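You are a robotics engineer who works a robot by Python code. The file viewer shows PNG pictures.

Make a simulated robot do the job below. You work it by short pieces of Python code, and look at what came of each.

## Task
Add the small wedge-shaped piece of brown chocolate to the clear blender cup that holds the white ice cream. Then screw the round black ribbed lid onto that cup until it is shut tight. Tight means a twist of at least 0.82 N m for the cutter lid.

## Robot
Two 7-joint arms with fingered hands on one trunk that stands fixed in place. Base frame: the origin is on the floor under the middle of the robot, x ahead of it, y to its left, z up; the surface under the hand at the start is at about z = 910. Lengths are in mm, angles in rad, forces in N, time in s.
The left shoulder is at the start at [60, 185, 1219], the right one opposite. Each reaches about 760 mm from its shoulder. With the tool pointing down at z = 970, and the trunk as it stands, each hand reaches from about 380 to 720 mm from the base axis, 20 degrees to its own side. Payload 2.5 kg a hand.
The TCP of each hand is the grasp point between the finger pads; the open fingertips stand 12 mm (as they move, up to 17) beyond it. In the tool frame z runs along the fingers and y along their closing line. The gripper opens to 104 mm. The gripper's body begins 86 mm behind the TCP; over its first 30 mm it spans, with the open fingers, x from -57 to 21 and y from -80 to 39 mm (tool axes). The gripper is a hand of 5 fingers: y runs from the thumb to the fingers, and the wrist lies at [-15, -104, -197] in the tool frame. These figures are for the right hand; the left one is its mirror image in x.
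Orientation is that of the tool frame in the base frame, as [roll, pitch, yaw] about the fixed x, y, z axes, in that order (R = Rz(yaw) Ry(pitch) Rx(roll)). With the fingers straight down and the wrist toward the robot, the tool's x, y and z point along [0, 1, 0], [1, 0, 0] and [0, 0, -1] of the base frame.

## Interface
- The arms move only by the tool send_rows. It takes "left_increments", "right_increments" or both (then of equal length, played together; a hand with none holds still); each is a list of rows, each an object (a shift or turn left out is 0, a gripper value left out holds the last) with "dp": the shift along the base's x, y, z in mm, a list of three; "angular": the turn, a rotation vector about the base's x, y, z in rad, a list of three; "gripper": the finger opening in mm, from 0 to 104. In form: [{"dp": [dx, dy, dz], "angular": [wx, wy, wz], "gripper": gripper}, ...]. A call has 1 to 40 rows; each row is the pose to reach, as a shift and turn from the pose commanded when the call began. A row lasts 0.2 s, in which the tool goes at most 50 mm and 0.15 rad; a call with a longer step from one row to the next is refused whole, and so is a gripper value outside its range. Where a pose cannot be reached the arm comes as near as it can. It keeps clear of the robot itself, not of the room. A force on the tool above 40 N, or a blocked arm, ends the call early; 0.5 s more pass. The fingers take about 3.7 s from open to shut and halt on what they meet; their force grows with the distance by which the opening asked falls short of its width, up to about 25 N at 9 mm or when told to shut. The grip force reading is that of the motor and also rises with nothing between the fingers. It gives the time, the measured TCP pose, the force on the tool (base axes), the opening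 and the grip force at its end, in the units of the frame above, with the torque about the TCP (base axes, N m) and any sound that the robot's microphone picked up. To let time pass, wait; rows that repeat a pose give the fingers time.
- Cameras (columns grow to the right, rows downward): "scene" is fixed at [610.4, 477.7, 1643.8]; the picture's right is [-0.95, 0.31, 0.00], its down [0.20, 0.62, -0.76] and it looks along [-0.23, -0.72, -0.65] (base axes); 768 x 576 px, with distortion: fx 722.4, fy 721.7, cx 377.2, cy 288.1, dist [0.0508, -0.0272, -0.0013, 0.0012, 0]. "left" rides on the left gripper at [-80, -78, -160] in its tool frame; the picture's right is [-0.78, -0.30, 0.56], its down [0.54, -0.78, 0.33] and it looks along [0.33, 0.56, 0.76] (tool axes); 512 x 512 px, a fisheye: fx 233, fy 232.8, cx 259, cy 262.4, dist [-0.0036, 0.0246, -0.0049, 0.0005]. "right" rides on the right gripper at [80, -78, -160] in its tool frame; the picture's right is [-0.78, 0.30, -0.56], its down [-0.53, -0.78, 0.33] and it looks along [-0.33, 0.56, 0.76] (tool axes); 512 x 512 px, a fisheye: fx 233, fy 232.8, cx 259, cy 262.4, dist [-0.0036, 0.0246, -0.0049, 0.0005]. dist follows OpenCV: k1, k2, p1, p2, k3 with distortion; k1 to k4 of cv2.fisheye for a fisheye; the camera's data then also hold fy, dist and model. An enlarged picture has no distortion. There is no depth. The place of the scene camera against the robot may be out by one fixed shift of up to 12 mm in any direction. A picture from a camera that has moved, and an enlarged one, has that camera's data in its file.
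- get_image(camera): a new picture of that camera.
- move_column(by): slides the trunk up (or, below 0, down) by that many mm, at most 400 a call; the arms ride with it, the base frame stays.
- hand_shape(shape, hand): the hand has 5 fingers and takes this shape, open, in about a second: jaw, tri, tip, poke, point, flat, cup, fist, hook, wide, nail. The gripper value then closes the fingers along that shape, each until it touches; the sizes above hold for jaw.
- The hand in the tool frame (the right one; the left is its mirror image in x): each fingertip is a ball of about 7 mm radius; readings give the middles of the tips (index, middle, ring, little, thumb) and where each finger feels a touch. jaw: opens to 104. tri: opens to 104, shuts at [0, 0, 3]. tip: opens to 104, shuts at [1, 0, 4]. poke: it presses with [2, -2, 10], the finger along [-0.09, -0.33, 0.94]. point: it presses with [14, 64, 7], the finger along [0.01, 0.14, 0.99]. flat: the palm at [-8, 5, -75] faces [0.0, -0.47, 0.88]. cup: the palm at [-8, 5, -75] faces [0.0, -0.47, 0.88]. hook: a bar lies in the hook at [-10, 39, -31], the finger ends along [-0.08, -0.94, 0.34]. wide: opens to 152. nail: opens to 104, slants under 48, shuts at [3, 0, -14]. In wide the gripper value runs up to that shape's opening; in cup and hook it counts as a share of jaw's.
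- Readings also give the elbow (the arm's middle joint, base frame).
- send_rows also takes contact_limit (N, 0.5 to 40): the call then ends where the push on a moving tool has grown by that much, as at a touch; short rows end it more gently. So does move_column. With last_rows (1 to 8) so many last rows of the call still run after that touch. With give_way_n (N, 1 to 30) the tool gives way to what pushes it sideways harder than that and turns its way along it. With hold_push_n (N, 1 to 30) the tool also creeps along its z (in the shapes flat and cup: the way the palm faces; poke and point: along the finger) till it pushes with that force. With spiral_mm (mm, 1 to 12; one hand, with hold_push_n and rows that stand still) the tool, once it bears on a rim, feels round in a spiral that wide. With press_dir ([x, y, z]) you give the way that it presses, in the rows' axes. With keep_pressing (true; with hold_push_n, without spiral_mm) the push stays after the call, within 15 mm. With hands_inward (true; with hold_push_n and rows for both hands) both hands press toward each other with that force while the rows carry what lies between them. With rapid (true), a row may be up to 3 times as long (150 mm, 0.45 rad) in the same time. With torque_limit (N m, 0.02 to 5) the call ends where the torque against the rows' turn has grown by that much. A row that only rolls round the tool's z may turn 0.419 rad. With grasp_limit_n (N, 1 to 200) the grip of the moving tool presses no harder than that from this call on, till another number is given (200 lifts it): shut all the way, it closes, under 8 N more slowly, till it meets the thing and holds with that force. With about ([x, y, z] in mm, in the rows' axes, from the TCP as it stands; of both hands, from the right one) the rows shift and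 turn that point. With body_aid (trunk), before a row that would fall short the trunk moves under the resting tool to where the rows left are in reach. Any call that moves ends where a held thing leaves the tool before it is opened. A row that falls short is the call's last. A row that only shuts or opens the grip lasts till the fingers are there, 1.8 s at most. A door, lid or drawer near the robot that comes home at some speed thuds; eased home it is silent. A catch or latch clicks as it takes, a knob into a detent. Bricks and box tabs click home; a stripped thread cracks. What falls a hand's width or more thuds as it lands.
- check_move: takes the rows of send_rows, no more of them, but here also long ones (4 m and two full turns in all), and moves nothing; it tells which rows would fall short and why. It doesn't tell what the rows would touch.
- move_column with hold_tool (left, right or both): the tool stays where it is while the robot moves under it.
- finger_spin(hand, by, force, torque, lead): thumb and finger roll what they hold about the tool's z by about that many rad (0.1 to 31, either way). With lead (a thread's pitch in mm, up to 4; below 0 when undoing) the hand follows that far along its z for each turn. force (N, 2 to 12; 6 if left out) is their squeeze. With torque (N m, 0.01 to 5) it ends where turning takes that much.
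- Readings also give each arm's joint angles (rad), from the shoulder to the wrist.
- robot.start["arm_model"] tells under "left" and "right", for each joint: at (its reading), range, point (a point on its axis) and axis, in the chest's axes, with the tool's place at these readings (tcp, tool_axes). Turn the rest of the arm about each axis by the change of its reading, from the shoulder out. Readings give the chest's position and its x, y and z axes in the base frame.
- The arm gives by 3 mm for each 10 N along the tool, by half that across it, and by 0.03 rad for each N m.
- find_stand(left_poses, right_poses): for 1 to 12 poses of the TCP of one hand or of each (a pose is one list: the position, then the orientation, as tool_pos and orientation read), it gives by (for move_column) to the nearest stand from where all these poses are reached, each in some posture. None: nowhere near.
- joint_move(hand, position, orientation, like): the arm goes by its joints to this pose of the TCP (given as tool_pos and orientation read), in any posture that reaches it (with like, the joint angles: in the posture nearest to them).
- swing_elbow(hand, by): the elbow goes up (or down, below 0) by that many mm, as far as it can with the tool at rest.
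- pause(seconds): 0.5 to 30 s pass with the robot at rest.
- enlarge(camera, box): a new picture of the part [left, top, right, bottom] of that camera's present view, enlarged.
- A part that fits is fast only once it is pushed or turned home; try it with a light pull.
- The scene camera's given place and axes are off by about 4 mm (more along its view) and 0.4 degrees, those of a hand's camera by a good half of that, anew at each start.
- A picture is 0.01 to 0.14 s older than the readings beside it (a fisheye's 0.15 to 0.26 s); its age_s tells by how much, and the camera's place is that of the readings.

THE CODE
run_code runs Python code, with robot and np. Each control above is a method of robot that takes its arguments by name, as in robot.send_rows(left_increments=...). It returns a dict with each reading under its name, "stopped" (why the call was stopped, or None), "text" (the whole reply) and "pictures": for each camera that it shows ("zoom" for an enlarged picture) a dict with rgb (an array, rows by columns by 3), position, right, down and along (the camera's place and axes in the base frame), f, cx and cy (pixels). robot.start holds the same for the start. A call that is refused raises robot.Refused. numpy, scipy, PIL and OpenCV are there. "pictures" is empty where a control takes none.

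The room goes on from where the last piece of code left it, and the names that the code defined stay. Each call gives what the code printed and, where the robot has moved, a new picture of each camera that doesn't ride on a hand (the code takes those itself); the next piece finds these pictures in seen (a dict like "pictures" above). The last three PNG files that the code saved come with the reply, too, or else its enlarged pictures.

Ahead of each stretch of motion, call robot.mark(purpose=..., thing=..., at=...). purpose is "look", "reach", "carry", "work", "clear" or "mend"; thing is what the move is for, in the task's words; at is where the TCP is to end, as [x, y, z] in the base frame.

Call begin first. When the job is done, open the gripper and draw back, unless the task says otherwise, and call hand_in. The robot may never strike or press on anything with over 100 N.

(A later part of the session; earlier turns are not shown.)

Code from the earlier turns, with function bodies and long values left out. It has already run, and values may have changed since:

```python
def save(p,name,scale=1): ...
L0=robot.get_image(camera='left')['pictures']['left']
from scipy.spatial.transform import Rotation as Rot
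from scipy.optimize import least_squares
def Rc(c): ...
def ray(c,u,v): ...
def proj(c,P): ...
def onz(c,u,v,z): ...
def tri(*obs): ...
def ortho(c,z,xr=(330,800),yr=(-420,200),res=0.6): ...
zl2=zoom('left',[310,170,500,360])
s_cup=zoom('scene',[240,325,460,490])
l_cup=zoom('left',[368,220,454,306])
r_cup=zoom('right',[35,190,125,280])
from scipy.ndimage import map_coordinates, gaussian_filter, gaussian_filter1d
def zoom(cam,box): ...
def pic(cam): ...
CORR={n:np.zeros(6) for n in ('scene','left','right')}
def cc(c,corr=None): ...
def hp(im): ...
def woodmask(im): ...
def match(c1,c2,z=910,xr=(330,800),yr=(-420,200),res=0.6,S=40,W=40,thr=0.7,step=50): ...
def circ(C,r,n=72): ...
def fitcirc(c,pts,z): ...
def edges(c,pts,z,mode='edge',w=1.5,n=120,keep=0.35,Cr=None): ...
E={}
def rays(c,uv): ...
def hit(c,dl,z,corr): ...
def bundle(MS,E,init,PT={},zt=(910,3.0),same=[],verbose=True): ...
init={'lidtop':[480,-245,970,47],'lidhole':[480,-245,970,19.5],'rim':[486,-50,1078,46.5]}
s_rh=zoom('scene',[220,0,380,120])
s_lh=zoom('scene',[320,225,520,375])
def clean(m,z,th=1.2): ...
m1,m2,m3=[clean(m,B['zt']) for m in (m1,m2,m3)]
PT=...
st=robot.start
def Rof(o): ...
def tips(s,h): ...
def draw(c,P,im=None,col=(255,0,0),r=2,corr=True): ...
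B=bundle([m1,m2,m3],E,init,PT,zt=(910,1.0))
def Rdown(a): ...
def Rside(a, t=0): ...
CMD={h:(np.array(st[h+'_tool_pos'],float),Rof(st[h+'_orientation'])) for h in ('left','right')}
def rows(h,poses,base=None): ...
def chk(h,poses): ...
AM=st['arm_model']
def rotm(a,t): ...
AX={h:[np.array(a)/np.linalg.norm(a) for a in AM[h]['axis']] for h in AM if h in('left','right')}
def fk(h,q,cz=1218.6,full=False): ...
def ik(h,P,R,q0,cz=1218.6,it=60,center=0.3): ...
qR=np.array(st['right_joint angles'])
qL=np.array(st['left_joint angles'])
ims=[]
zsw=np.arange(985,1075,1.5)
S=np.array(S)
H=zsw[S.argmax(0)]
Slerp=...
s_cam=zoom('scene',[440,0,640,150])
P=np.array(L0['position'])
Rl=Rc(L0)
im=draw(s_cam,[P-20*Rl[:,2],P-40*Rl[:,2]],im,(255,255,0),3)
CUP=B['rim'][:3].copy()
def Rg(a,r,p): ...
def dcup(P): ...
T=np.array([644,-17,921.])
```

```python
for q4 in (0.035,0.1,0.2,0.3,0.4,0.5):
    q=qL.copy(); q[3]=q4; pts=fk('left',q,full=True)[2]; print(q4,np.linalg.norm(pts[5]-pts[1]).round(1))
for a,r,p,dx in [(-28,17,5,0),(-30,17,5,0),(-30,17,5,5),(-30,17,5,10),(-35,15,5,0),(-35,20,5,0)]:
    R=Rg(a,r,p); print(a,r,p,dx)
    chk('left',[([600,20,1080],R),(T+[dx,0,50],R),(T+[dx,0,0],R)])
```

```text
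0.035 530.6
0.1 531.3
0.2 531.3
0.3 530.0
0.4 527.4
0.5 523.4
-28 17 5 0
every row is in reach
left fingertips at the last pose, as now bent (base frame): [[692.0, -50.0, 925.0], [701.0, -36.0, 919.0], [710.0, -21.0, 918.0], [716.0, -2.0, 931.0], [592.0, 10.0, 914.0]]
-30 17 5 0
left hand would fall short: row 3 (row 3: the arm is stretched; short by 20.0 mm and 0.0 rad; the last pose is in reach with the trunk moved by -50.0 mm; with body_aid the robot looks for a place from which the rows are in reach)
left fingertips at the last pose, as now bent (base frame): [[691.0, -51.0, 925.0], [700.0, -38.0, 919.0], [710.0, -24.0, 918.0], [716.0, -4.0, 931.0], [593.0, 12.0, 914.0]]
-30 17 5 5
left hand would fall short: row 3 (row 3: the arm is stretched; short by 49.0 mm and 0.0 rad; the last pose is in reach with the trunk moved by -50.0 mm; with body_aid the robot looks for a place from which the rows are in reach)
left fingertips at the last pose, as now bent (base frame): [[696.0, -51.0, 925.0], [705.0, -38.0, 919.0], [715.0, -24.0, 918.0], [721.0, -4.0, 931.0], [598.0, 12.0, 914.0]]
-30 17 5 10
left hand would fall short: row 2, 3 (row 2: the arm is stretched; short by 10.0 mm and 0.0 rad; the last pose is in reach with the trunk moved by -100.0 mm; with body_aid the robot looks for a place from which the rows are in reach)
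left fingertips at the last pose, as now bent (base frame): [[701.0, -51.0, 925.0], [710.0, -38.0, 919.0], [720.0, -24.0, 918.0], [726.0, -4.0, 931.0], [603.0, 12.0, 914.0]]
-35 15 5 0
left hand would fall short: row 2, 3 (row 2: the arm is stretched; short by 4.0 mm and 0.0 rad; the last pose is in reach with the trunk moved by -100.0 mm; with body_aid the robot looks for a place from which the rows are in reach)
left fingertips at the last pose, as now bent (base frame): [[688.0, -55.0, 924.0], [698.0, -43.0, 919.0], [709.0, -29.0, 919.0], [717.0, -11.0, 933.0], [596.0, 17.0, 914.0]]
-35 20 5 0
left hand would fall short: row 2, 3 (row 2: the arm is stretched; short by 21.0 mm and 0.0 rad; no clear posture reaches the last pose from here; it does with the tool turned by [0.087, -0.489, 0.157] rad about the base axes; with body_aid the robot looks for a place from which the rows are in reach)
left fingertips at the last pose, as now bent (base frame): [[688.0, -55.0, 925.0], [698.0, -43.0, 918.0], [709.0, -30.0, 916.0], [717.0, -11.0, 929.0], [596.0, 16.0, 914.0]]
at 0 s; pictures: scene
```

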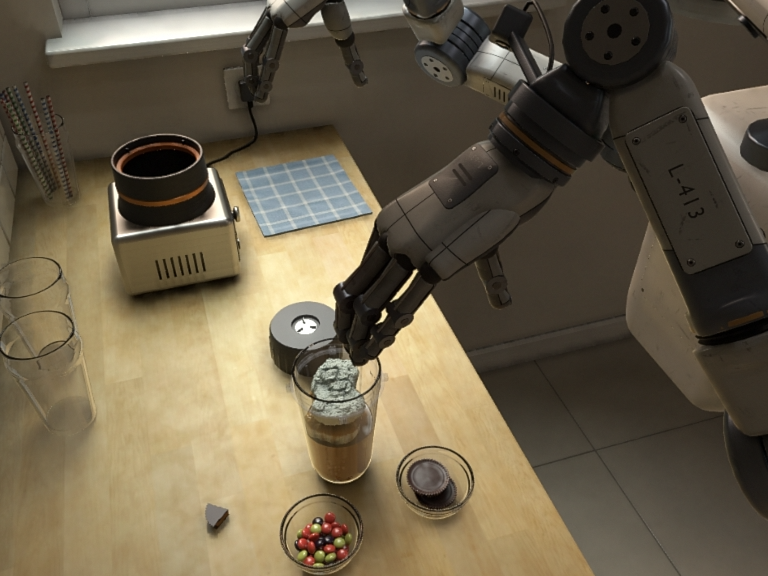

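```python
from scipy.interpolate import CubicSpline, PchipInterpolator
from scipy.spatial.transform import RotationSpline
def show(r,hs=('left','right')):
    global S_
    S_=r; print('t',r.get('clock'),'stopped',r['stopped'],'chest',r.get('chest position'))
    for h in hs:
        print(h,{k[len(h)+1:]:v for k,v in r.items() if k.startswith(h+'_') or k.startswith(h+' ')})
    ex={k:v for k,v in r.items() if not k.startswith(('left','right')) and k not in ('text','pictures','stopped','clock','chest position','chest axes','trunk travel left (down, up)')}
    if ex: print(ex)
def path(h,way,n,g=None,ts=None,ease=True,g0=None,gfrac=1.0):
    P=np.array([CMD[h][0]]+[w[0] for w in way],float); Rs=Rot.from_matrix([CMD[h][1]]+[w[1] for w in way])
    if ts is None:
        d=np.hypot(np.linalg.norm(np.diff(P,axis=0),axis=1),300*(Rs[1:]*Rs[:-1].inv()).magnitude()); ts=np.r_[0,np.cumsum(d)]/d.sum()
    u=np.arange(1,n+1)/n
    if ease:
        a=0.25; s=np.where(u<a,u*u/(2*a),np.where(u>1-a,1-a-(1-u)**2/(2*a),u-a/2))/(1-a)
    else: s=u
    s=np.clip(s,0,1); ts=np.array(ts,float); ts[-1]=1
    ps=PchipInterpolator(ts,P)(s); rs=Slerp(ts,Rs)(s).as_matrix()
    gs=[None]*n if g is None else ([g]*n if g0 is None else list(g0+(g-g0)*np.minimum(1,u/gfrac)))
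    return list(zip(ps,rs,gs))
def go(left=None,right=None,**kw):
    a={}
    if left is not None: a['left_increments']=rows('left',left)
    if right is not None: a['right_increments']=rows('right',right)
    r=robot.send_rows(**a,**kw)
    for h,p in (('left',left),('right',right)):
        if p is None: continue
        if r['stopped'] or 'hold_push_n' in kw or 'give_way_n' in kw: CMD[h]=(np.array(r[h+'_tool_pos'],float),Rof(r[h+'_orientation']))
        else: CMD[h]=(np.array(p[-1][0],float),p[-1][1])
    show(r,[h for h,p in (('left',left),('right',right)) if p is not None]); return r
def column(by):
    z0=S_['chest position'][2]; r=robot.move_column(by=by)
    for h in CMD: CMD[h]=(CMD[h][0]+[0,0,by],CMD[h][1])
    show(r); return r
RG=Rg(-29,17,5)
robot.mark(purpose='reach',thing='wedge-shaped piece of brown chocolate',at=[644,-17,921])
r=robot.hand_shape(shape='tip',hand='left'); show(r,['left'])
column(-60)
r=go(left=path('left',[([632,-4,1040],RG),([644,-17,965],RG)],14,g=42))
print(CMD['left'][0],Rot.from_matrix(RG).as_euler('xyz'))
L1=pic('left'); L1['grp']='L1'; SL1=r
u,v=proj(cc(L1),[644,-17,935])[0]
l1z=zoom('left',[u-45,v-45,u+45,v+45]); l1z['grp']='L1'
im=draw(l1z,tips(r,'left')); im=draw(l1z,[B[k] for k in PT],im,(0,255,0),1)
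save(L1,'a.png',2); save(im,'b.png',2)
```

```text
t 0.9 stopped None chest [-0.5, 0.6, 1218.6]
left {'tool_pos': [453.0, 110.9, 1288.4], 'orientation': [-3.142, 0.0, 1.57], 'contact_force': [0.1, -0.7, 0.1], 'ft_torque': [0.0, 0.01, -0.02], 'finger_gap': 103.3, 'grasp_force': 0.0, 'shape': 'tip', 'fingertips': [[-0.5, 58.5, 3.6], [8.9, -3.1, -41.6], [24.9, -8.3, -49.9], [36.0, -10.1, -55.9], [-0.5, -59.6, 1.9]], 'joint angles': [1.89, 0.522, -0.956, 1.606, 1.276, -2.011, 0.929], 'elbow': [284.5, 304.9, 1307.7]}
t 2.2 stopped None chest [-0.0, 0.2, 1158.6]
left {'tool_pos': [453.3, 111.5, 1228.2], 'orientation': [-3.142, 0.0, 1.568], 'contact_force': [-0.5, -0.4, 0.4], 'ft_torque': [0.0, -0.05, -0.03], 'finger_gap': 103.9, 'grasp_force': 0.0, 'shape': 'tip', 'fingertips': [[0.1, 57.5, 1.9], [8.8, -4.2, -46.5], [25.4, -6.4, -55.1], [36.8, -8.9, -62.1], [-0.3, -59.8, 1.2]], 'joint angles': [1.895, 0.52, -0.958, 1.602, 1.278, -2.011, 0.927], 'elbow': [285.8, 307.5, 1248.1]}
right {'tool_pos': [442.7, -293.1, 1227.9], 'orientation': [-3.141, 0.0, 1.57], 'contact_force': [0.1, -0.3, 0.6], 'ft_torque': [0.0, 0.01, 0.01], 'finger_gap': 103.6, 'grasp_force': 0.0, 'shape': 'jaw', 'fingertips': [[6.5, 58.6, 3.4], [-11.4, 58.3, 3.3], [-28.7, 58.8, 0.2], [-43.1, 57.6, -18.9], [0.1, -58.9, 1.5]], 'joint angles': [1.78, 0.941, -0.759, 1.56, -1.854, 2.005, -2.688], 'elbow': [224.0, -395.1, 1210.3]}
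t 5.3 stopped None chest [0.1, 0.2, 1158.9]
left {'tool_pos': [643.7, -15.7, 964.4], 'orientation': [3.051, 0.292, 1.037], 'contact_force': [0.2, -0.2, 0.2], 'ft_torque': [0.03, 0.02, -0.04], 'finger_gap': 41.6, 'grasp_force': 0.0, 'shape': 'tip', 'fingertips': [[0.6, 28.2, 4.1], [8.8, -4.2, -46.5], [24.2, -6.4, -55.0], [35.8, -8.4, -62.7], [0.7, -28.6, 3.1]], 'joint angles': [1.384, 0.072, -0.99, 0.553, 1.363, -0.997, -0.124], 'elbow': [327.6, 189.6, 1120.2], "joints allow a turn about the tool's z of": [0.0, -0.873]}
[644. -17. 965.] [3.05 0.3  1.04]
at 5 s; pictures: scene, a.png, b.png
```

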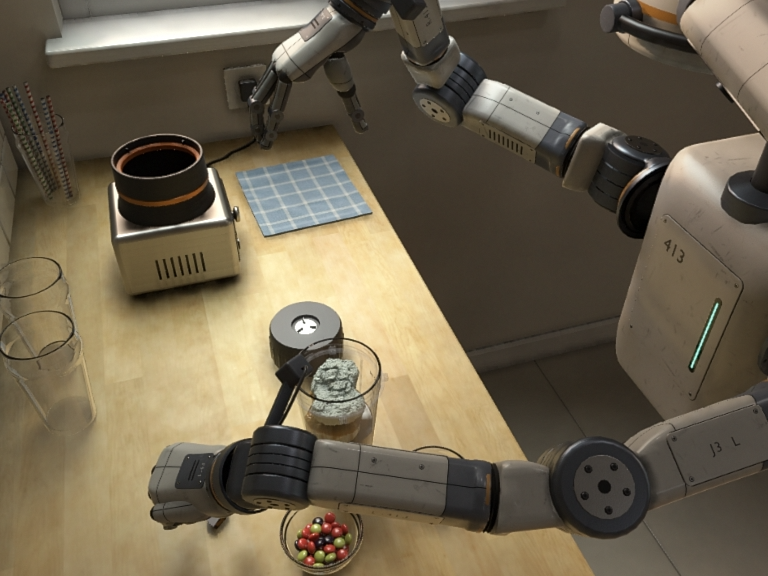

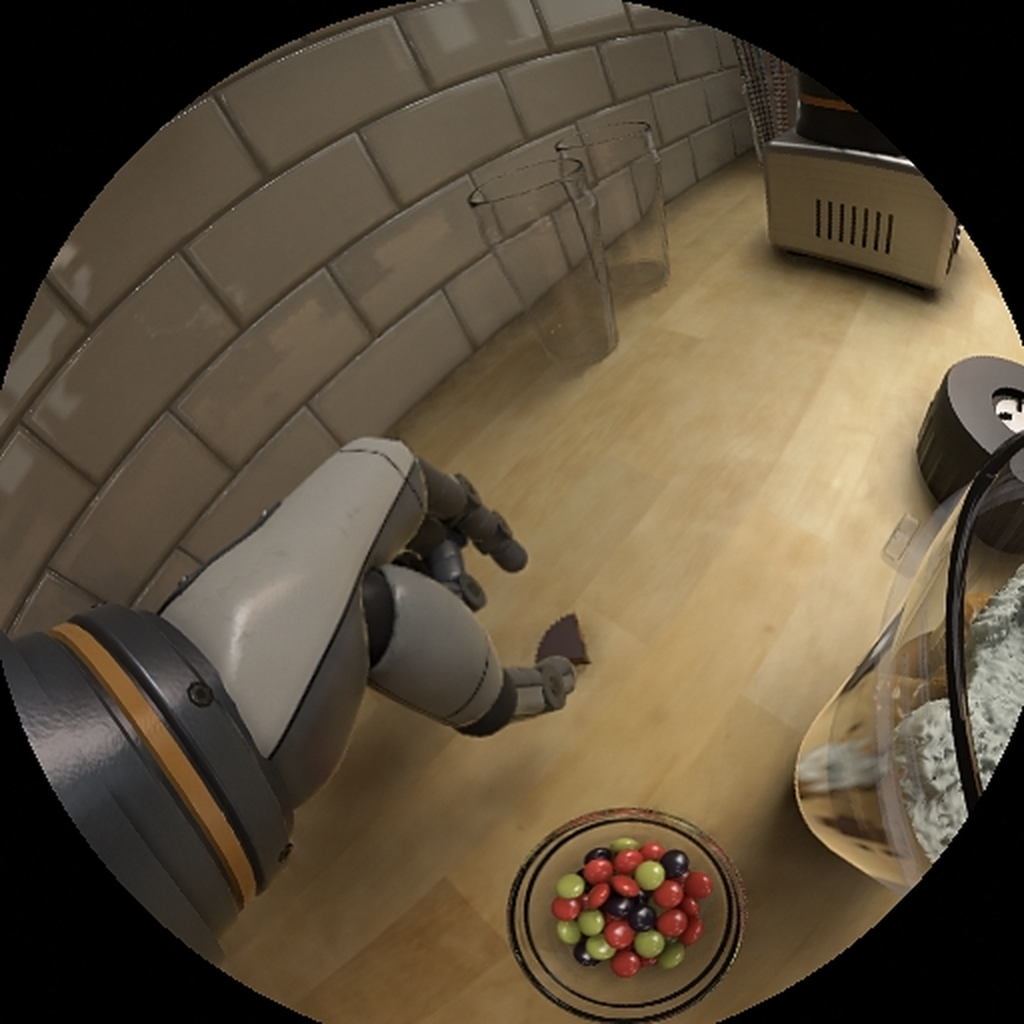

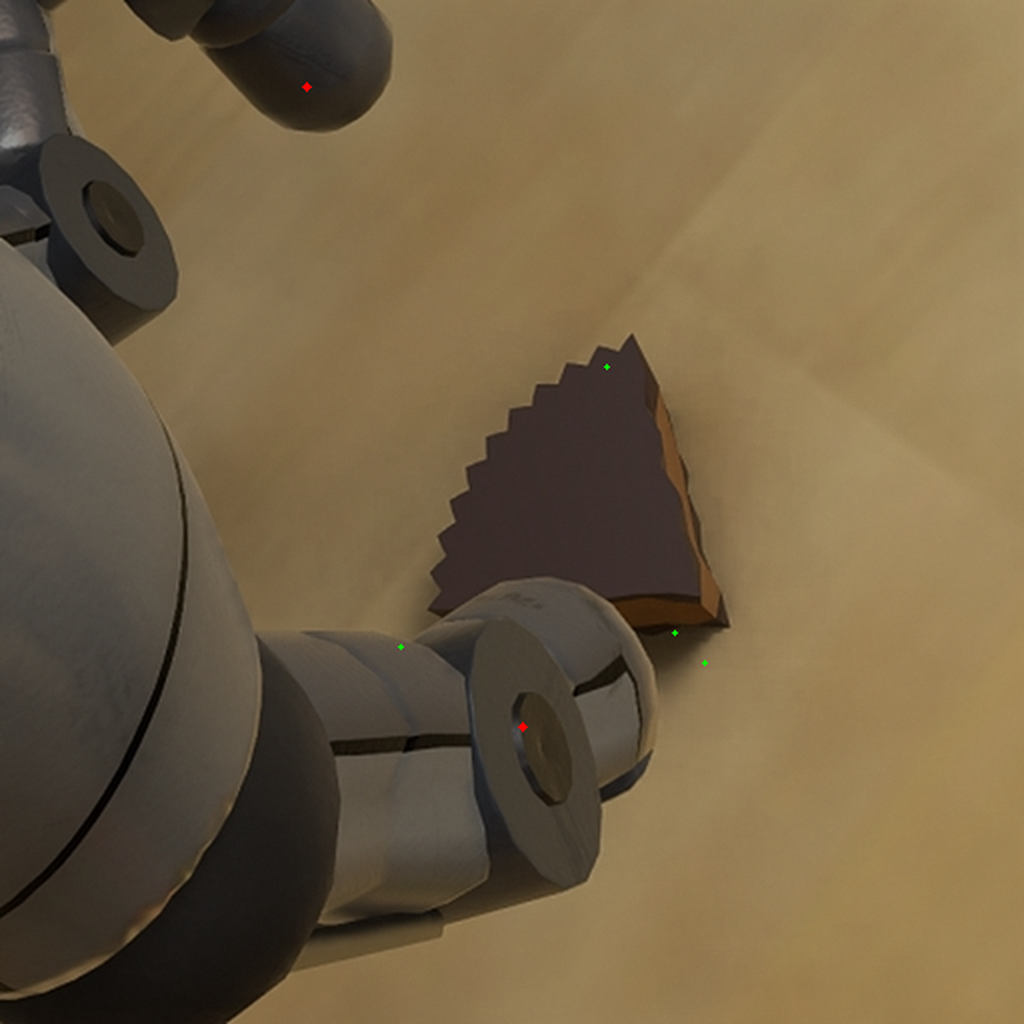

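```python
import inspect
l1w=zoom('left',[250,130,470,350]); l1w['grp']='L1'
m4=match(zl2,l1w,thr=0.75); m4=clean(m4,910,3)
s_all=zoom('scene',[250,290,410,410])
def re(c,k,mode,w):
    C=B[k]; p=edges(cc(c),None,C[2],mode,w,Cr=(C[:3],C[3])); print(k,len(p),fitcirc(cc(c),p,C[2])[:2]); return (c,p)
E['rim'].append(re(s_all,'rim','dark',3)); E['lidtop'].append(re(s_all,'lidtop','edge',0.8))
R1=pic('right'); R1['grp']='R1'
def zat(cam,base,P,half):
    u,v=proj(cc(base),P)[0]; u=np.clip(u,half,511-half); v=np.clip(v,half,511-half); c=zoom(cam,[u-half,v-half,u+half,v+half]); c['grp']=base.get('grp'); return c
r1l=zat('right',R1,B['lidtop'][:3],40); E['lidtop'].append(re(r1l,'lidtop','edge',1.0)); E['lidhole'].append(re(r1l,'lidhole','edge',1.0))
PT['cL'].append((l1z,(428/2,609/2))); PT['cR'].append((l1z,(633/2,334/2))); PT['apex'].append((l1z,(700/2,596/2))); PT['apexb'].append((l1z,(729/2,627/2)))
KN=[(l1z,(312/2,52/2),tips(SL1,'left')[0]),(l1z,(555/2,680/2),tips(SL1,'left')[4]),
    (s_rh,(673,384),tips(st,'right')[4]),(s_rh,(196,464),tips(st,'right')[0]),(s_lh,(689,285),tips(st,'left')[4]),(s_lh,(197,483),tips(st,'left')[3])]
def bundle(MS,E,init,PT={},zt=(910,3.0),KN=[]):
    names=['scene','left','right']; ks=list(E); pk=list(PT)
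    allc=[m[0][0] for m in MS]+[m[0][2] for m in MS]+[c for k in ks for c,p in E[k]]+[c for k in pk for c,p in PT[k]]
    gs=sorted({c['grp'] for c in allc if c.get('grp')})
    ms=[(m[0][0],rays(m[0][0],[x[1] for x in m]),m[0][2],rays(m[0][2],[x[3] for x in m])) for m in MS]
    es={k:[(c,rays(c,p)) for c,p in E[k]] for k in ks}
    ps={k:[(c,rays(c,p)) for c,p in PT[k]] for k in pk}
    kn=[(dict(c,grp=None),rays(c,p),P) for c,p,P in KN]
    x0=np.r_[np.concatenate([CORR[n] for n in names]),zt[0],np.concatenate([init[k] for k in ks+pk]),np.zeros(6*len(gs))]
    og=19+4*len(ks)+3*len(pk)
    def f(x):
        corr={n:x[6*i:6*i+6] for i,n in enumerate(names)}; r=[]
        for i,g in enumerate(gs):
            corr[g]=x[og+6*i:og+6*i+6]; r.append(corr[g]/[.6,.6,.6,.0015,.0015,.0015])
        r.append(corr['scene']/[7,7,9,.006,.006,.006])
        for n in names[1:]: r.append(corr[n]/[2,2,3,.004,.004,.004])
        r.append([(x[18]-zt[0])/zt[1]])
        for c1,d1,c2,d2 in ms:
            r.append(((hit(c1,d1,x[18],corr)-hit(c2,d2,x[18],corr))[:,:2]/(0.4*max(1,np.sqrt(len(d1)/20)))).ravel())
        for i,k in enumerate(ks):
            p=x[19+4*i:23+4*i]
            for c,d in es[k]:
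                r.append((np.linalg.norm(hit(c,d,p[2],corr)[:,:2]-p[:2],axis=1)-p[3])/(0.25*max(1,np.sqrt(len(d)/10))))
        for i,k in enumerate(pk):
            p=x[19+4*len(ks)+3*i:][:3]
            for c,d in ps[k]: r.append((hit(c,d,p[2],corr)[0,:2]-p[:2])/0.5)
        for c,d,P in kn: r.append((hit(c,d,P[2],corr)[0,:2]-P[:2])/(2.0 if c['name']=='scene' else 1.2))
        return np.concatenate(r)
    s=least_squares(f,x0,loss='soft_l1',f_scale=2,x_scale='jac'); x=s.x
    sd=np.sqrt(np.diag(np.linalg.inv(s.jac.T@s.jac))); out={'zt':x[18]}
    for i,n in enumerate(names):
        CORR[n]=x[6*i:6*i+6].copy(); print(n,CORR[n][:3],np.degrees(CORR[n][3:]),'sd',sd[6*i:6*i+3],np.degrees(sd[6*i+3:6*i+6]))
    print('table',x[18].round(2),sd[18].round(2),'rms',np.sqrt(np.mean(s.fun**2)).round(2))
    for i,k in enumerate(ks): out[k]=x[19+4*i:23+4*i]; print(k,out[k],sd[19+4*i:23+4*i])
    for i,k in enumerate(pk): j=19+4*len(ks)+3*i; out[k]=x[j:j+3]; print(k,out[k],sd[j:j+3])
    for i,g in enumerate(gs): print(g,x[og+6*i:og+6*i+3],np.degrees(x[og+6*i+3:og+6*i+6]))
    return out
B=bundle([m1,m2,m3,m4],E,init,PT,(910,2),KN)
im=draw(l1z,tips(SL1,'left')); im=draw(l1z,[B[k] for k in PT],im,(0,255,0),1); save(im,'b.png',1.5)
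```

```text
51 51 [0.07 1.57] 1.03
rim 90 (array([ 486.68,  -49.57, 1074.07]), np.float64(47.03162557817851))
lidtop 99 (array([ 481.12, -248.37,  961.55]), np.float64(48.05795049093563))
lidtop 88 (array([ 482.29, -248.4 ,  961.55]), np.float64(48.02970339592132))
lidhole 109 (array([ 482.07, -248.32,  961.58]), np.float64(19.918406068288796))
scene [ 1.57 -3.11 -8.33] [ 0.51 -0.13 -0.37] sd [1.48 0.98 1.89] [0.06 0.1  0.09]
left [-0.97  0.53  0.31] [-0.06 -0.07  0.2 ] sd [0.8  0.67 0.87] [0.09 0.09 0.11]
right [ 1.38  3.73 -5.13] [-0.2   0.23 -0.13] sd [1.   1.12 0.97] [0.11 0.1  0.12]
table 909.46 1.18 rms 0.32
lidtop [ 479.19 -251.16  961.18   48.45] [0.87 0.95 1.06 0.12]
lidhole [ 479.   -251.11  961.22   20.08] [0.87 0.95 1.07 0.06]
rim [ 484.65  -50.83 1074.5    47.33] [0.73 0.81 0.86 0.12]
cL [647.32  -1.68 919.43] [1.   0.96 1.32]
cR [649.12 -34.32 919.43] [1.   0.96 1.32]
apex [627.75 -18.72 919.23] [0.96 0.95 1.32]
apexb [627.84 -19.28 907.97] [0.97 0.95 1.35]
L0 [ 0.75 -0.66 -0.54] [ 0.   -0.01  0.01]
L1 [-0.15  0.59  0.41] [-0.   -0.01 -0.03]
R0 [ 0.05 -0.12 -0.03] [-0.03 -0.03 -0.  ]
R1 [-0.31 -0.05  0.13] [-0.01  0.04 -0.01]
at 5 s; pictures: b.png
```

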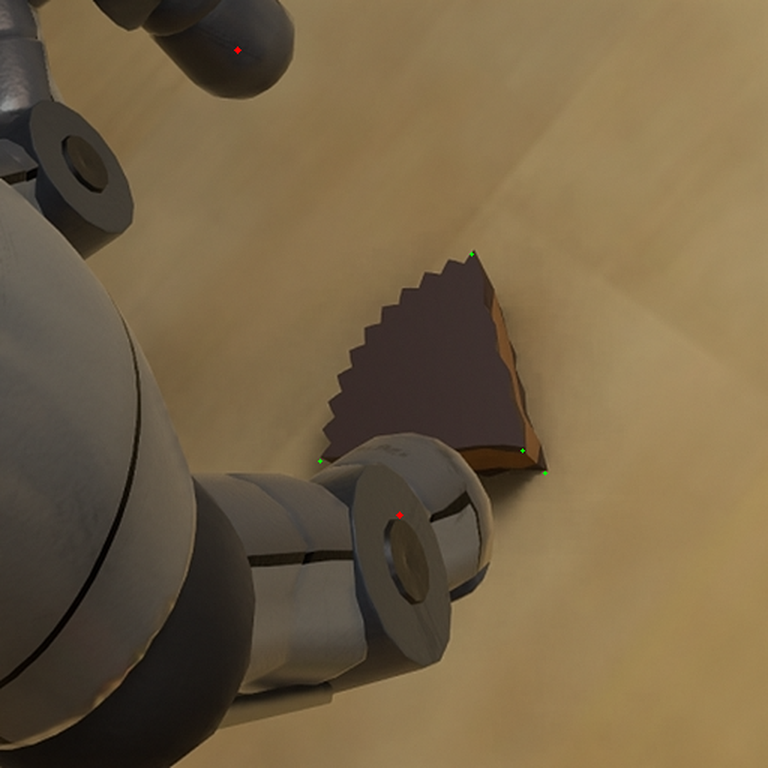

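```python
CUP=B['rim'][:3].copy()
RG=Rg(-28,15.5,3.5); u_=np.array([np.cos(np.radians(-28)),np.sin(np.radians(-28)),0]); v_=np.array([-u_[1],u_[0],0])
mid=B['apex']+14*u_+7.7*v_; mid[2]=917.5
T=mid-RG@[0.3,0,3.6]; w=T+RG@[15,-104.4,-197.3]; cm=T+RG@[-80,-78,-160]
print(T,np.linalg.norm(w-[60,185.2,1158.9]),dcup(cm))
Tc=T+[0.2,-0.9,0.3]
p=path('left',[(Tc,RG)],8,g=36,ease=False)
c=chk('left',p)
if 'every row is in reach' in c['text']:
    r=go(left=p,contact_limit=3)
    L2=pic('left'); L2['grp']='L2'; l2z=zat('left',L2,mid,45)
    im=draw(l2z,tips(r,'left')); im=draw(l2z,[B[k] for k in PT],im,(0,255,0),1); print(tips(r,'left'))
    save(L2,'a.png',1.5); save(im,'b.png',1.5)
```

```text
[643.85 -17.8  921.04] 524.3480253942679 34.73015641981374
every row is in reach
left fingertips at the last pose, as now bent (base frame): [[669.0, -33.0, 919.0], [648.0, 3.0, 964.0], [653.0, 20.0, 967.0], [658.0, 32.0, 971.0], [618.0, -6.0, 916.0]]
t 7.9 stopped stopped in row 8 (left hand): the force on the tool changed by as much as was asked; the commanded pose now lies on the row's line, as far along as the tool got chest [0.1, 0.2, 1158.9]
left {'tool_pos': [644.1, -19.0, 924.4], 'orientation': [3.076, 0.268, 1.059], 'contact_force': [-0.1, -0.5, 0.4], 'ft_torque': [0.02, 0.02, 0.02], 'finger_gap': 37.6, 'grasp_force': 0.1, 'shape': 'tip', 'fingertips': [[-1.0, 25.6, 4.4], [8.8, -4.2, -46.5], [23.9, -7.5, -55.4], [36.0, -8.0, -61.1], [0.1, -26.3, 2.7]], 'touch': [None, None, None, None, [5.9, -28.1, 10.9]], 'joint angles': [1.337, 0.019, -0.997, 0.466, 1.332, -0.934, -0.161], 'elbow': [327.8, 173.9, 1105.5], "joints allow a turn about the tool's z of": [0.0, -0.873]}
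{'stopped in row 8 (left hand)': "the force on the tool changed by as much as was asked; the commanded pose now lies on the row's line, as far along as the tool got"}
[[665.8  -33.12 922.05]
 [647.93   2.59 966.55]
 [652.8   19.19 970.9 ]
 [658.49  31.09 973.15]
 [620.85  -7.17 920.11]]
at 8 s; pictures: scene, a.png, b.png
```

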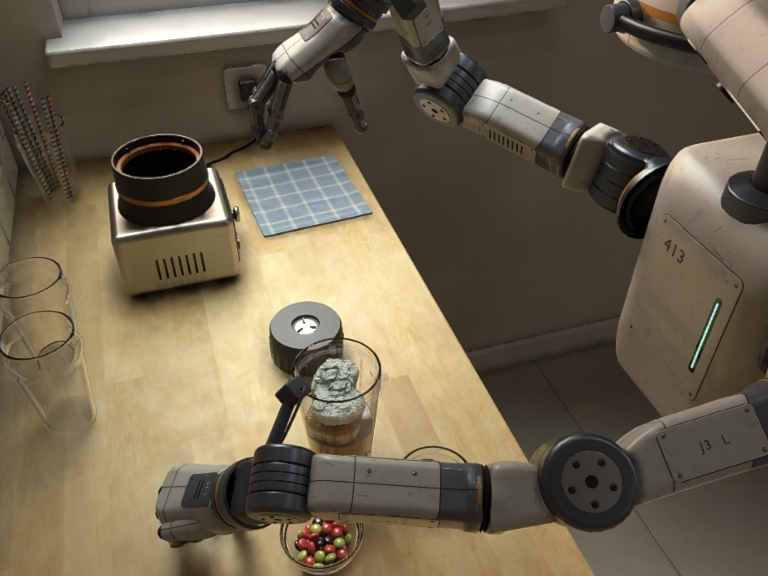

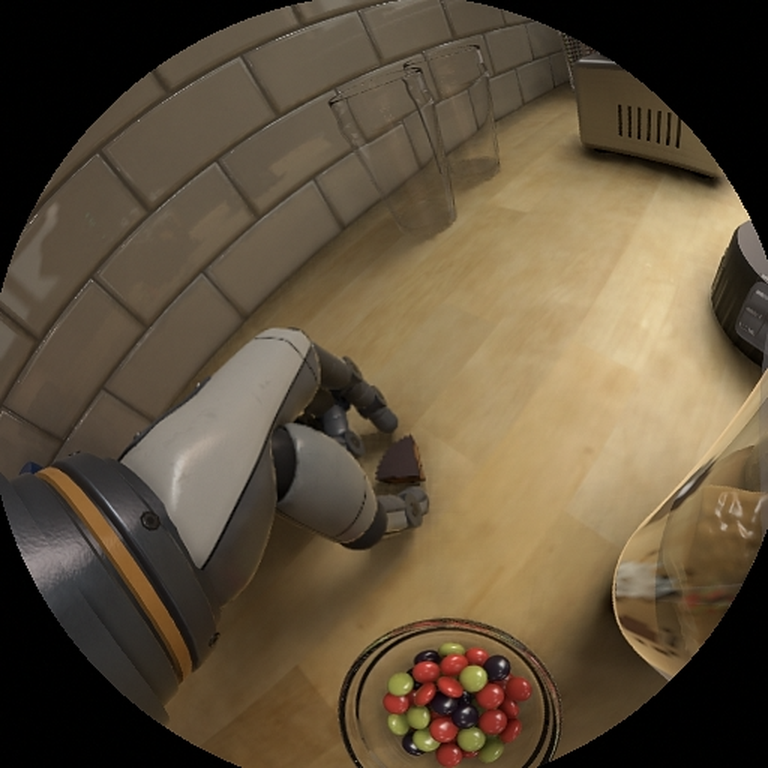

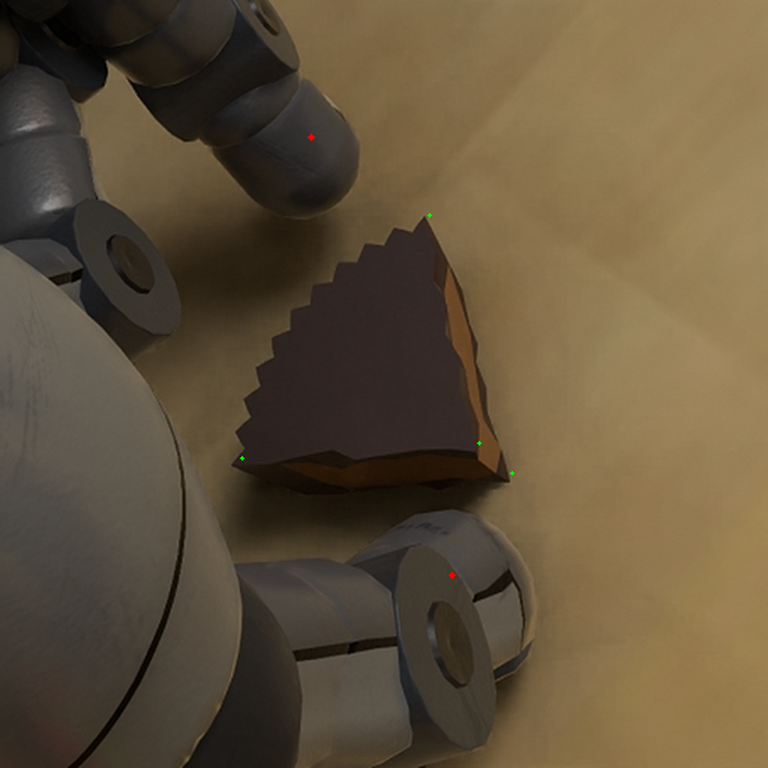

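```python
P,R=CMD['left']
r=go(left=[(P+[0,0,-0.5],R,0)]*2,grasp_limit_n=6)
L3=pic('left'); l3z=zat('left',L3,mid,45); print(tips(r,'left'))
im=draw(l3z,tips(r,'left')); save(im,'b.png',1.5)
```

```text
t 9.7 stopped None chest [0.1, 0.2, 1158.9]
left {'tool_pos': [643.3, -18.3, 923.6], 'orientation': [3.076, 0.268, 1.059], 'contact_force': [0.1, -0.2, 1.4], 'ft_torque': [0.01, -0.02, 0.03], 'finger_gap': 22.8, 'grasp_force': 3.3, 'shape': 'tip', 'fingertips': [[0.5, 16.5, 3.2], [9.1, -4.0, -52.7], [24.7, -7.2, -61.2], [36.3, -6.7, -67.5], [0.3, -16.9, 3.1]], 'touch': [[-0.8, 11.2, 2.6], None, None, None, [-1.0, -12.3, 5.3]], 'joint angles': [1.33, 0.03, -1.0, 0.489, 1.326, -0.934, -0.148], 'elbow': [323.4, 175.0, 1105.0], "joints allow a turn about the tool's z of": [0.0, -0.873]}
[[657.8  -26.53 921.43]
 [647.89   5.08 971.65]
 [653.06  21.94 975.49]
 [659.43  33.11 978.51]
 [628.37 -10.86 919.47]]
at 10 s; pictures: scene, b.png
```

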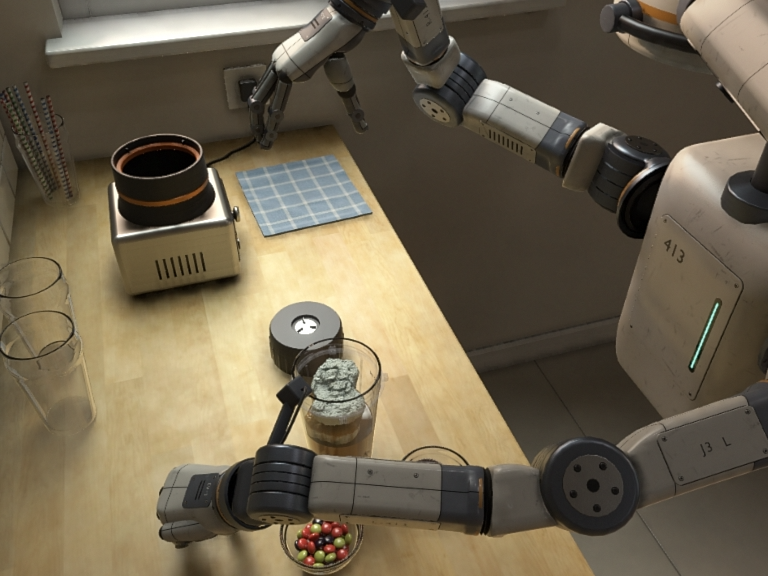

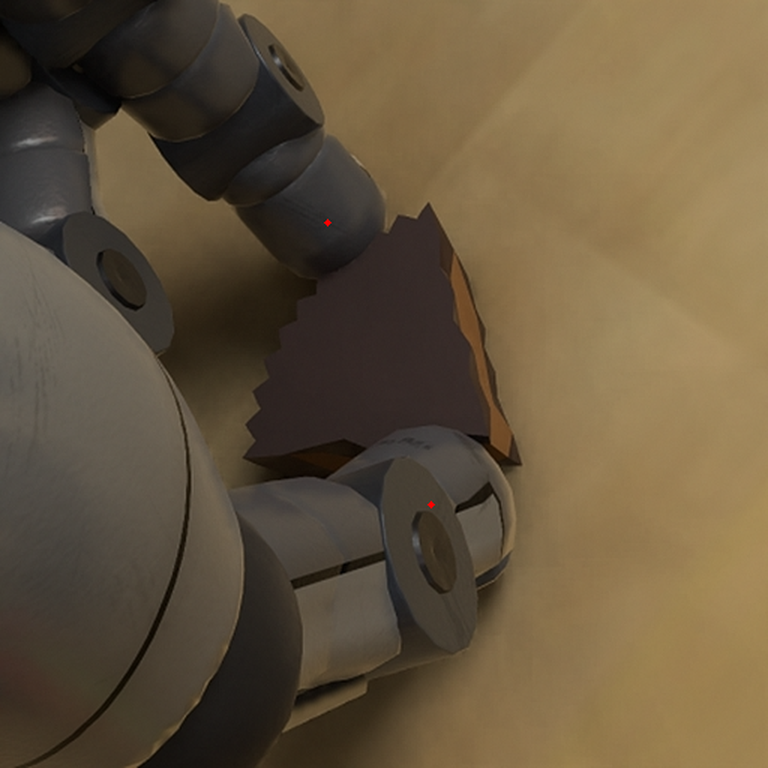

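```python
robot.mark(purpose='carry',thing='wedge-shaped piece of brown chocolate',at=[485,-46,1068])
r=column(60)
L3=pic('left'); l3z=zat('left',L3,np.array(r['left_tool_pos'])-[0,0,6],45)
im=draw(l3z,tips(r,'left')); save(im,'b.png',1.5)
RD=Rg(-28,10,2)
chk('left',[([625,-20,1085],RG),([560,-33,1120],RD),([487,-46,1105],RD),([485,-46,1068],RD)])
```

```text
t 11.0 stopped None chest [0.7, -0.2, 1219.3]
left {'tool_pos': [643.3, -17.6, 981.8], 'orientation': [3.076, 0.268, 1.059], 'contact_force': [-0.4, 0.6, 0.4], 'ft_torque': [0.01, 0.0, 0.01], 'finger_gap': 22.7, 'grasp_force': 3.5, 'shape': 'tip', 'fingertips': [[0.5, 16.5, 3.2], [8.9, -3.7, -54.0], [23.8, -5.4, -62.5], [36.3, -6.7, -67.5], [0.3, -16.9, 3.1]], 'touch': [[-1.0, 12.5, 3.1], None, None, None, [-1.7, -10.5, 2.4]], 'joint angles': [1.332, 0.026, -1.0, 0.482, 1.33, -0.932, -0.154], 'elbow': [324.4, 173.6, 1167.8]}
right {'tool_pos': [443.3, -292.1, 1288.5], 'orientation': [-3.141, 0.0, 1.57], 'contact_force': [0.3, -0.3, -0.6], 'ft_torque': [0.0, -0.02, -0.01], 'finger_gap': 103.6, 'grasp_force': 0.1, 'shape': 'jaw', 'fingertips': [[6.5, 58.6, 3.4], [-11.4, 58.3, 3.3], [-28.7, 58.8, 0.2], [-43.1, 57.6, -18.9], [0.1, -58.9, 1.5]], 'joint angles': [1.777, 0.942, -0.757, 1.564, -1.852, 2.005, -2.686], 'elbow': [225.4, -393.7, 1267.5]}
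every row is in reach
left fingertips at the last pose, as now bent (base frame): [[500.0, -54.0, 1065.0], [488.0, -27.0, 1119.0], [494.0, -11.0, 1124.0], [499.0, 0.0, 1127.0], [470.0, -38.0, 1064.0]]
at 11 s; pictures: scene, b.png
```

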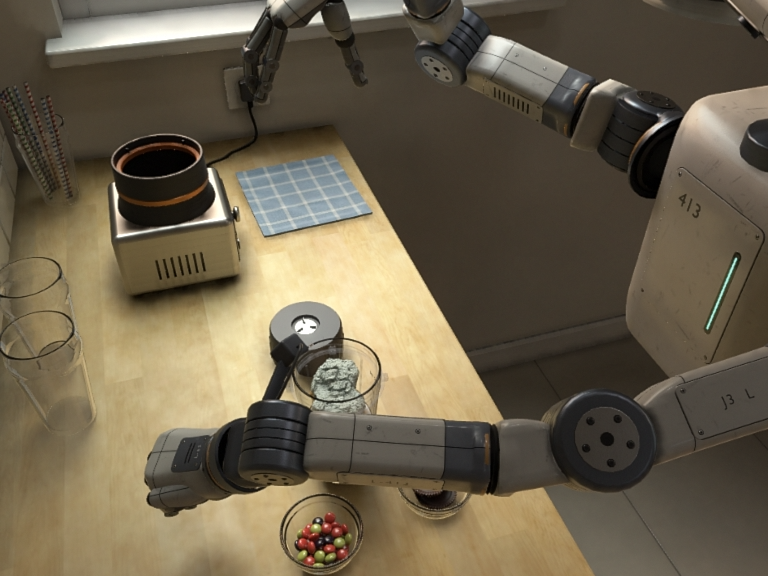

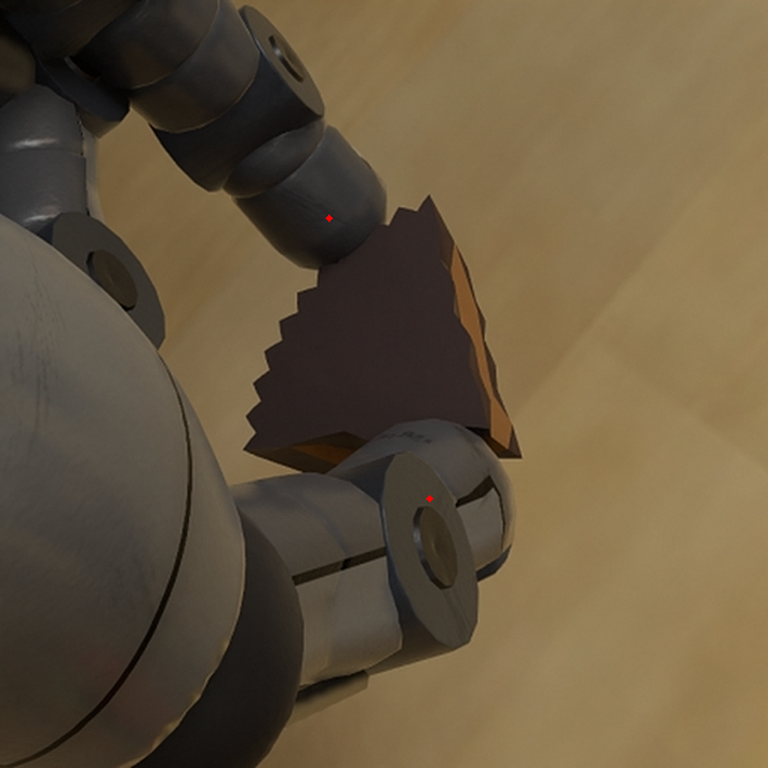

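```python
r=go(left=path('left',[([620,-21,1075],RG),([555,-32,1122],RG),([492,-42,1108],RG),([486,-43,1069],RG)],15))
L4=pic('left'); L4['grp']='L4'; l4z=zat('left',L4,CUP,85)
im=draw(l4z,tips(r,'left')); im=draw(l4z,circ(CUP,47.3),im,(0,255,0),1); save(im,'b.png',1.5)
save(zoom('scene',[250,300,430,435]),'a.png')
```

```text
t 14.5 stopped None chest [0.6, -0.2, 1219.7]
left {'tool_pos': [486.4, -42.3, 1068.3], 'orientation': [3.081, 0.269, 1.072], 'contact_force': [-0.4, -0.2, -0.1], 'ft_torque': [-0.01, 0.02, -0.02], 'finger_gap': 22.1, 'grasp_force': 3.1, 'shape': 'tip', 'fingertips': [[-0.4, 16.5, 4.0], [8.9, -4.0, -53.6], [24.6, -6.6, -62.0], [36.3, -7.1, -68.3], [-0.9, -17.5, 3.4]], 'touch': [[-0.6, 11.2, 3.5], None, None, None, [-1.8, -11.4, 4.0]], 'joint angles': [1.278, 0.452, -1.087, 1.731, 1.091, -1.25, 0.763], 'elbow': [302.9, 286.7, 1155.2], "joints allow a turn about the tool's z of": [1.745, -2.269]}
at 14 s; pictures: scene, b.png, a.png
```

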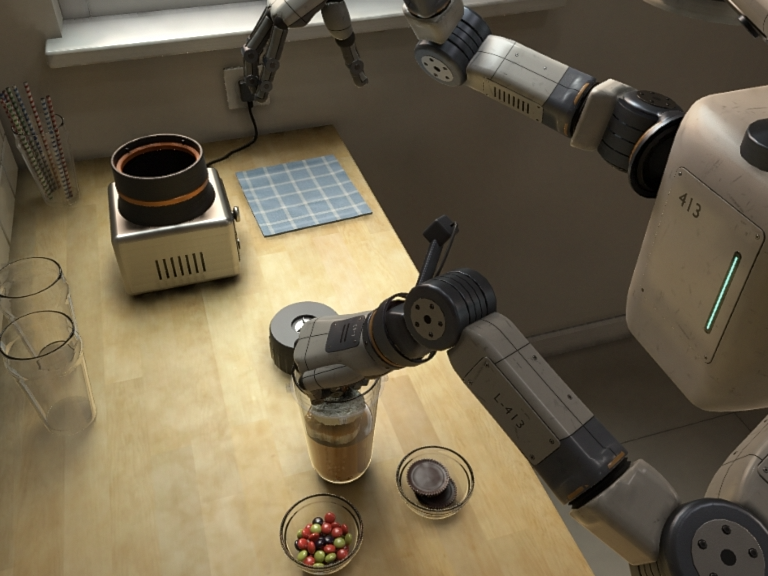

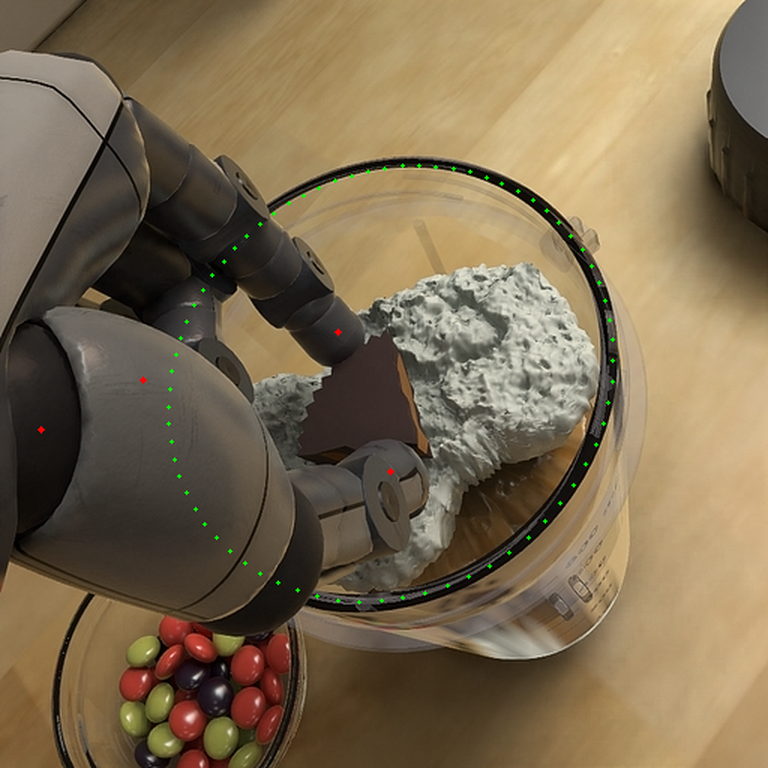

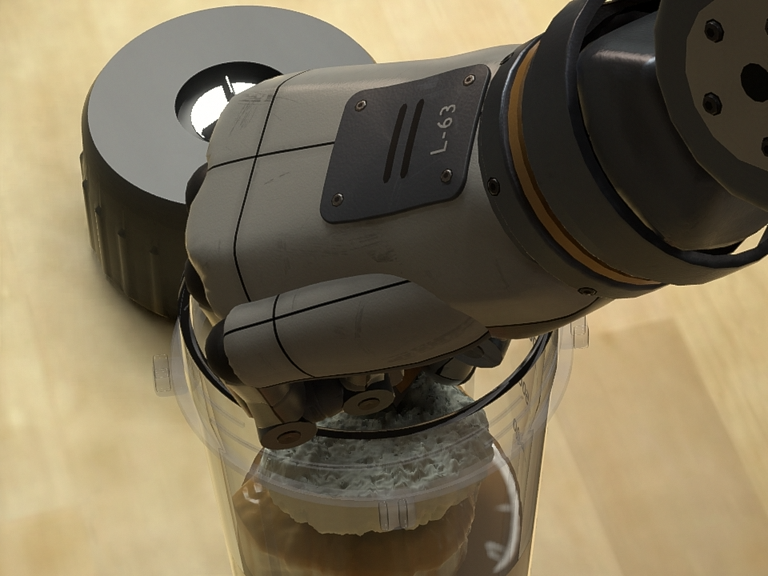

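```python
E['rim'].append(re(l4z,'rim','dark',3))
RS=Rside(-82,12); TS=np.array([CUP[0],CUP[1],1014])+3*RS[:,2]; PRE=TS-95*RS[:,2]
sl=Slerp([0,1],Rot.from_matrix([RG,RS])); RM=sl(0.45).as_matrix()
way=[([486,-42,1105],RG),([478,15,1125],RM)]
c=chk('left',way+[(PRE+[0,0,25],sl(0.85).as_matrix()),(PRE,RS),(TS,RS)]); print(PRE,TS)
robot.mark(purpose='clear',thing='wedge-shaped piece of brown chocolate',at=[478,15,1125])
P,R=CMD['left']
r=go(left=[(P,R,34)]*2+path('left',way,9,ts=[0,0.22,1]),grasp_limit_n=200)
save(zoom('scene',[250,300,430,435]),'a.png')
R2=pic('right'); R2['grp']='R2'; r2c=zat('right',R2,CUP,45); save(r2c,'b.png',1.5)
```

```text
rim 65 (array([ 486.31,  -49.68, 1074.5 ]), np.float64(48.46803459239785))
every row is in reach
left fingertips at the last pose, as now bent (base frame): [[502.0, -55.0, 1012.0], [473.0, 1.0, 1016.0], [470.0, 11.0, 1001.0], [468.0, 19.0, 991.0], [469.0, -59.0, 1013.0]]
[ 472.13   38.28 1033.13] [ 485.06  -53.74 1013.38]
t 17.7 stopped None chest [0.6, -0.2, 1219.7]
left {'tool_pos': [476.7, 14.1, 1123.8], 'orientation': [2.977, 0.762, 1.263], 'contact_force': [0.5, 0.6, 0.3], 'ft_torque': [0.01, 0.0, -0.01], 'finger_gap': 34.8, 'grasp_force': 0.0, 'shape': 'tip', 'fingertips': [[-0.4, 23.8, 3.8], [9.2, -3.9, -47.1], [25.3, -7.1, -55.9], [36.6, -7.8, -61.7], [-0.2, -24.8, 2.8]], 'joint angles': [1.016, 0.77, -0.773, 1.957, 1.241, -1.012, 1.002], 'elbow': [241.3, 364.7, 1123.6], "joints allow a turn about the tool's z of": [2.269, -2.618]}
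at 18 s; pictures: scene, a.png, b.png
```

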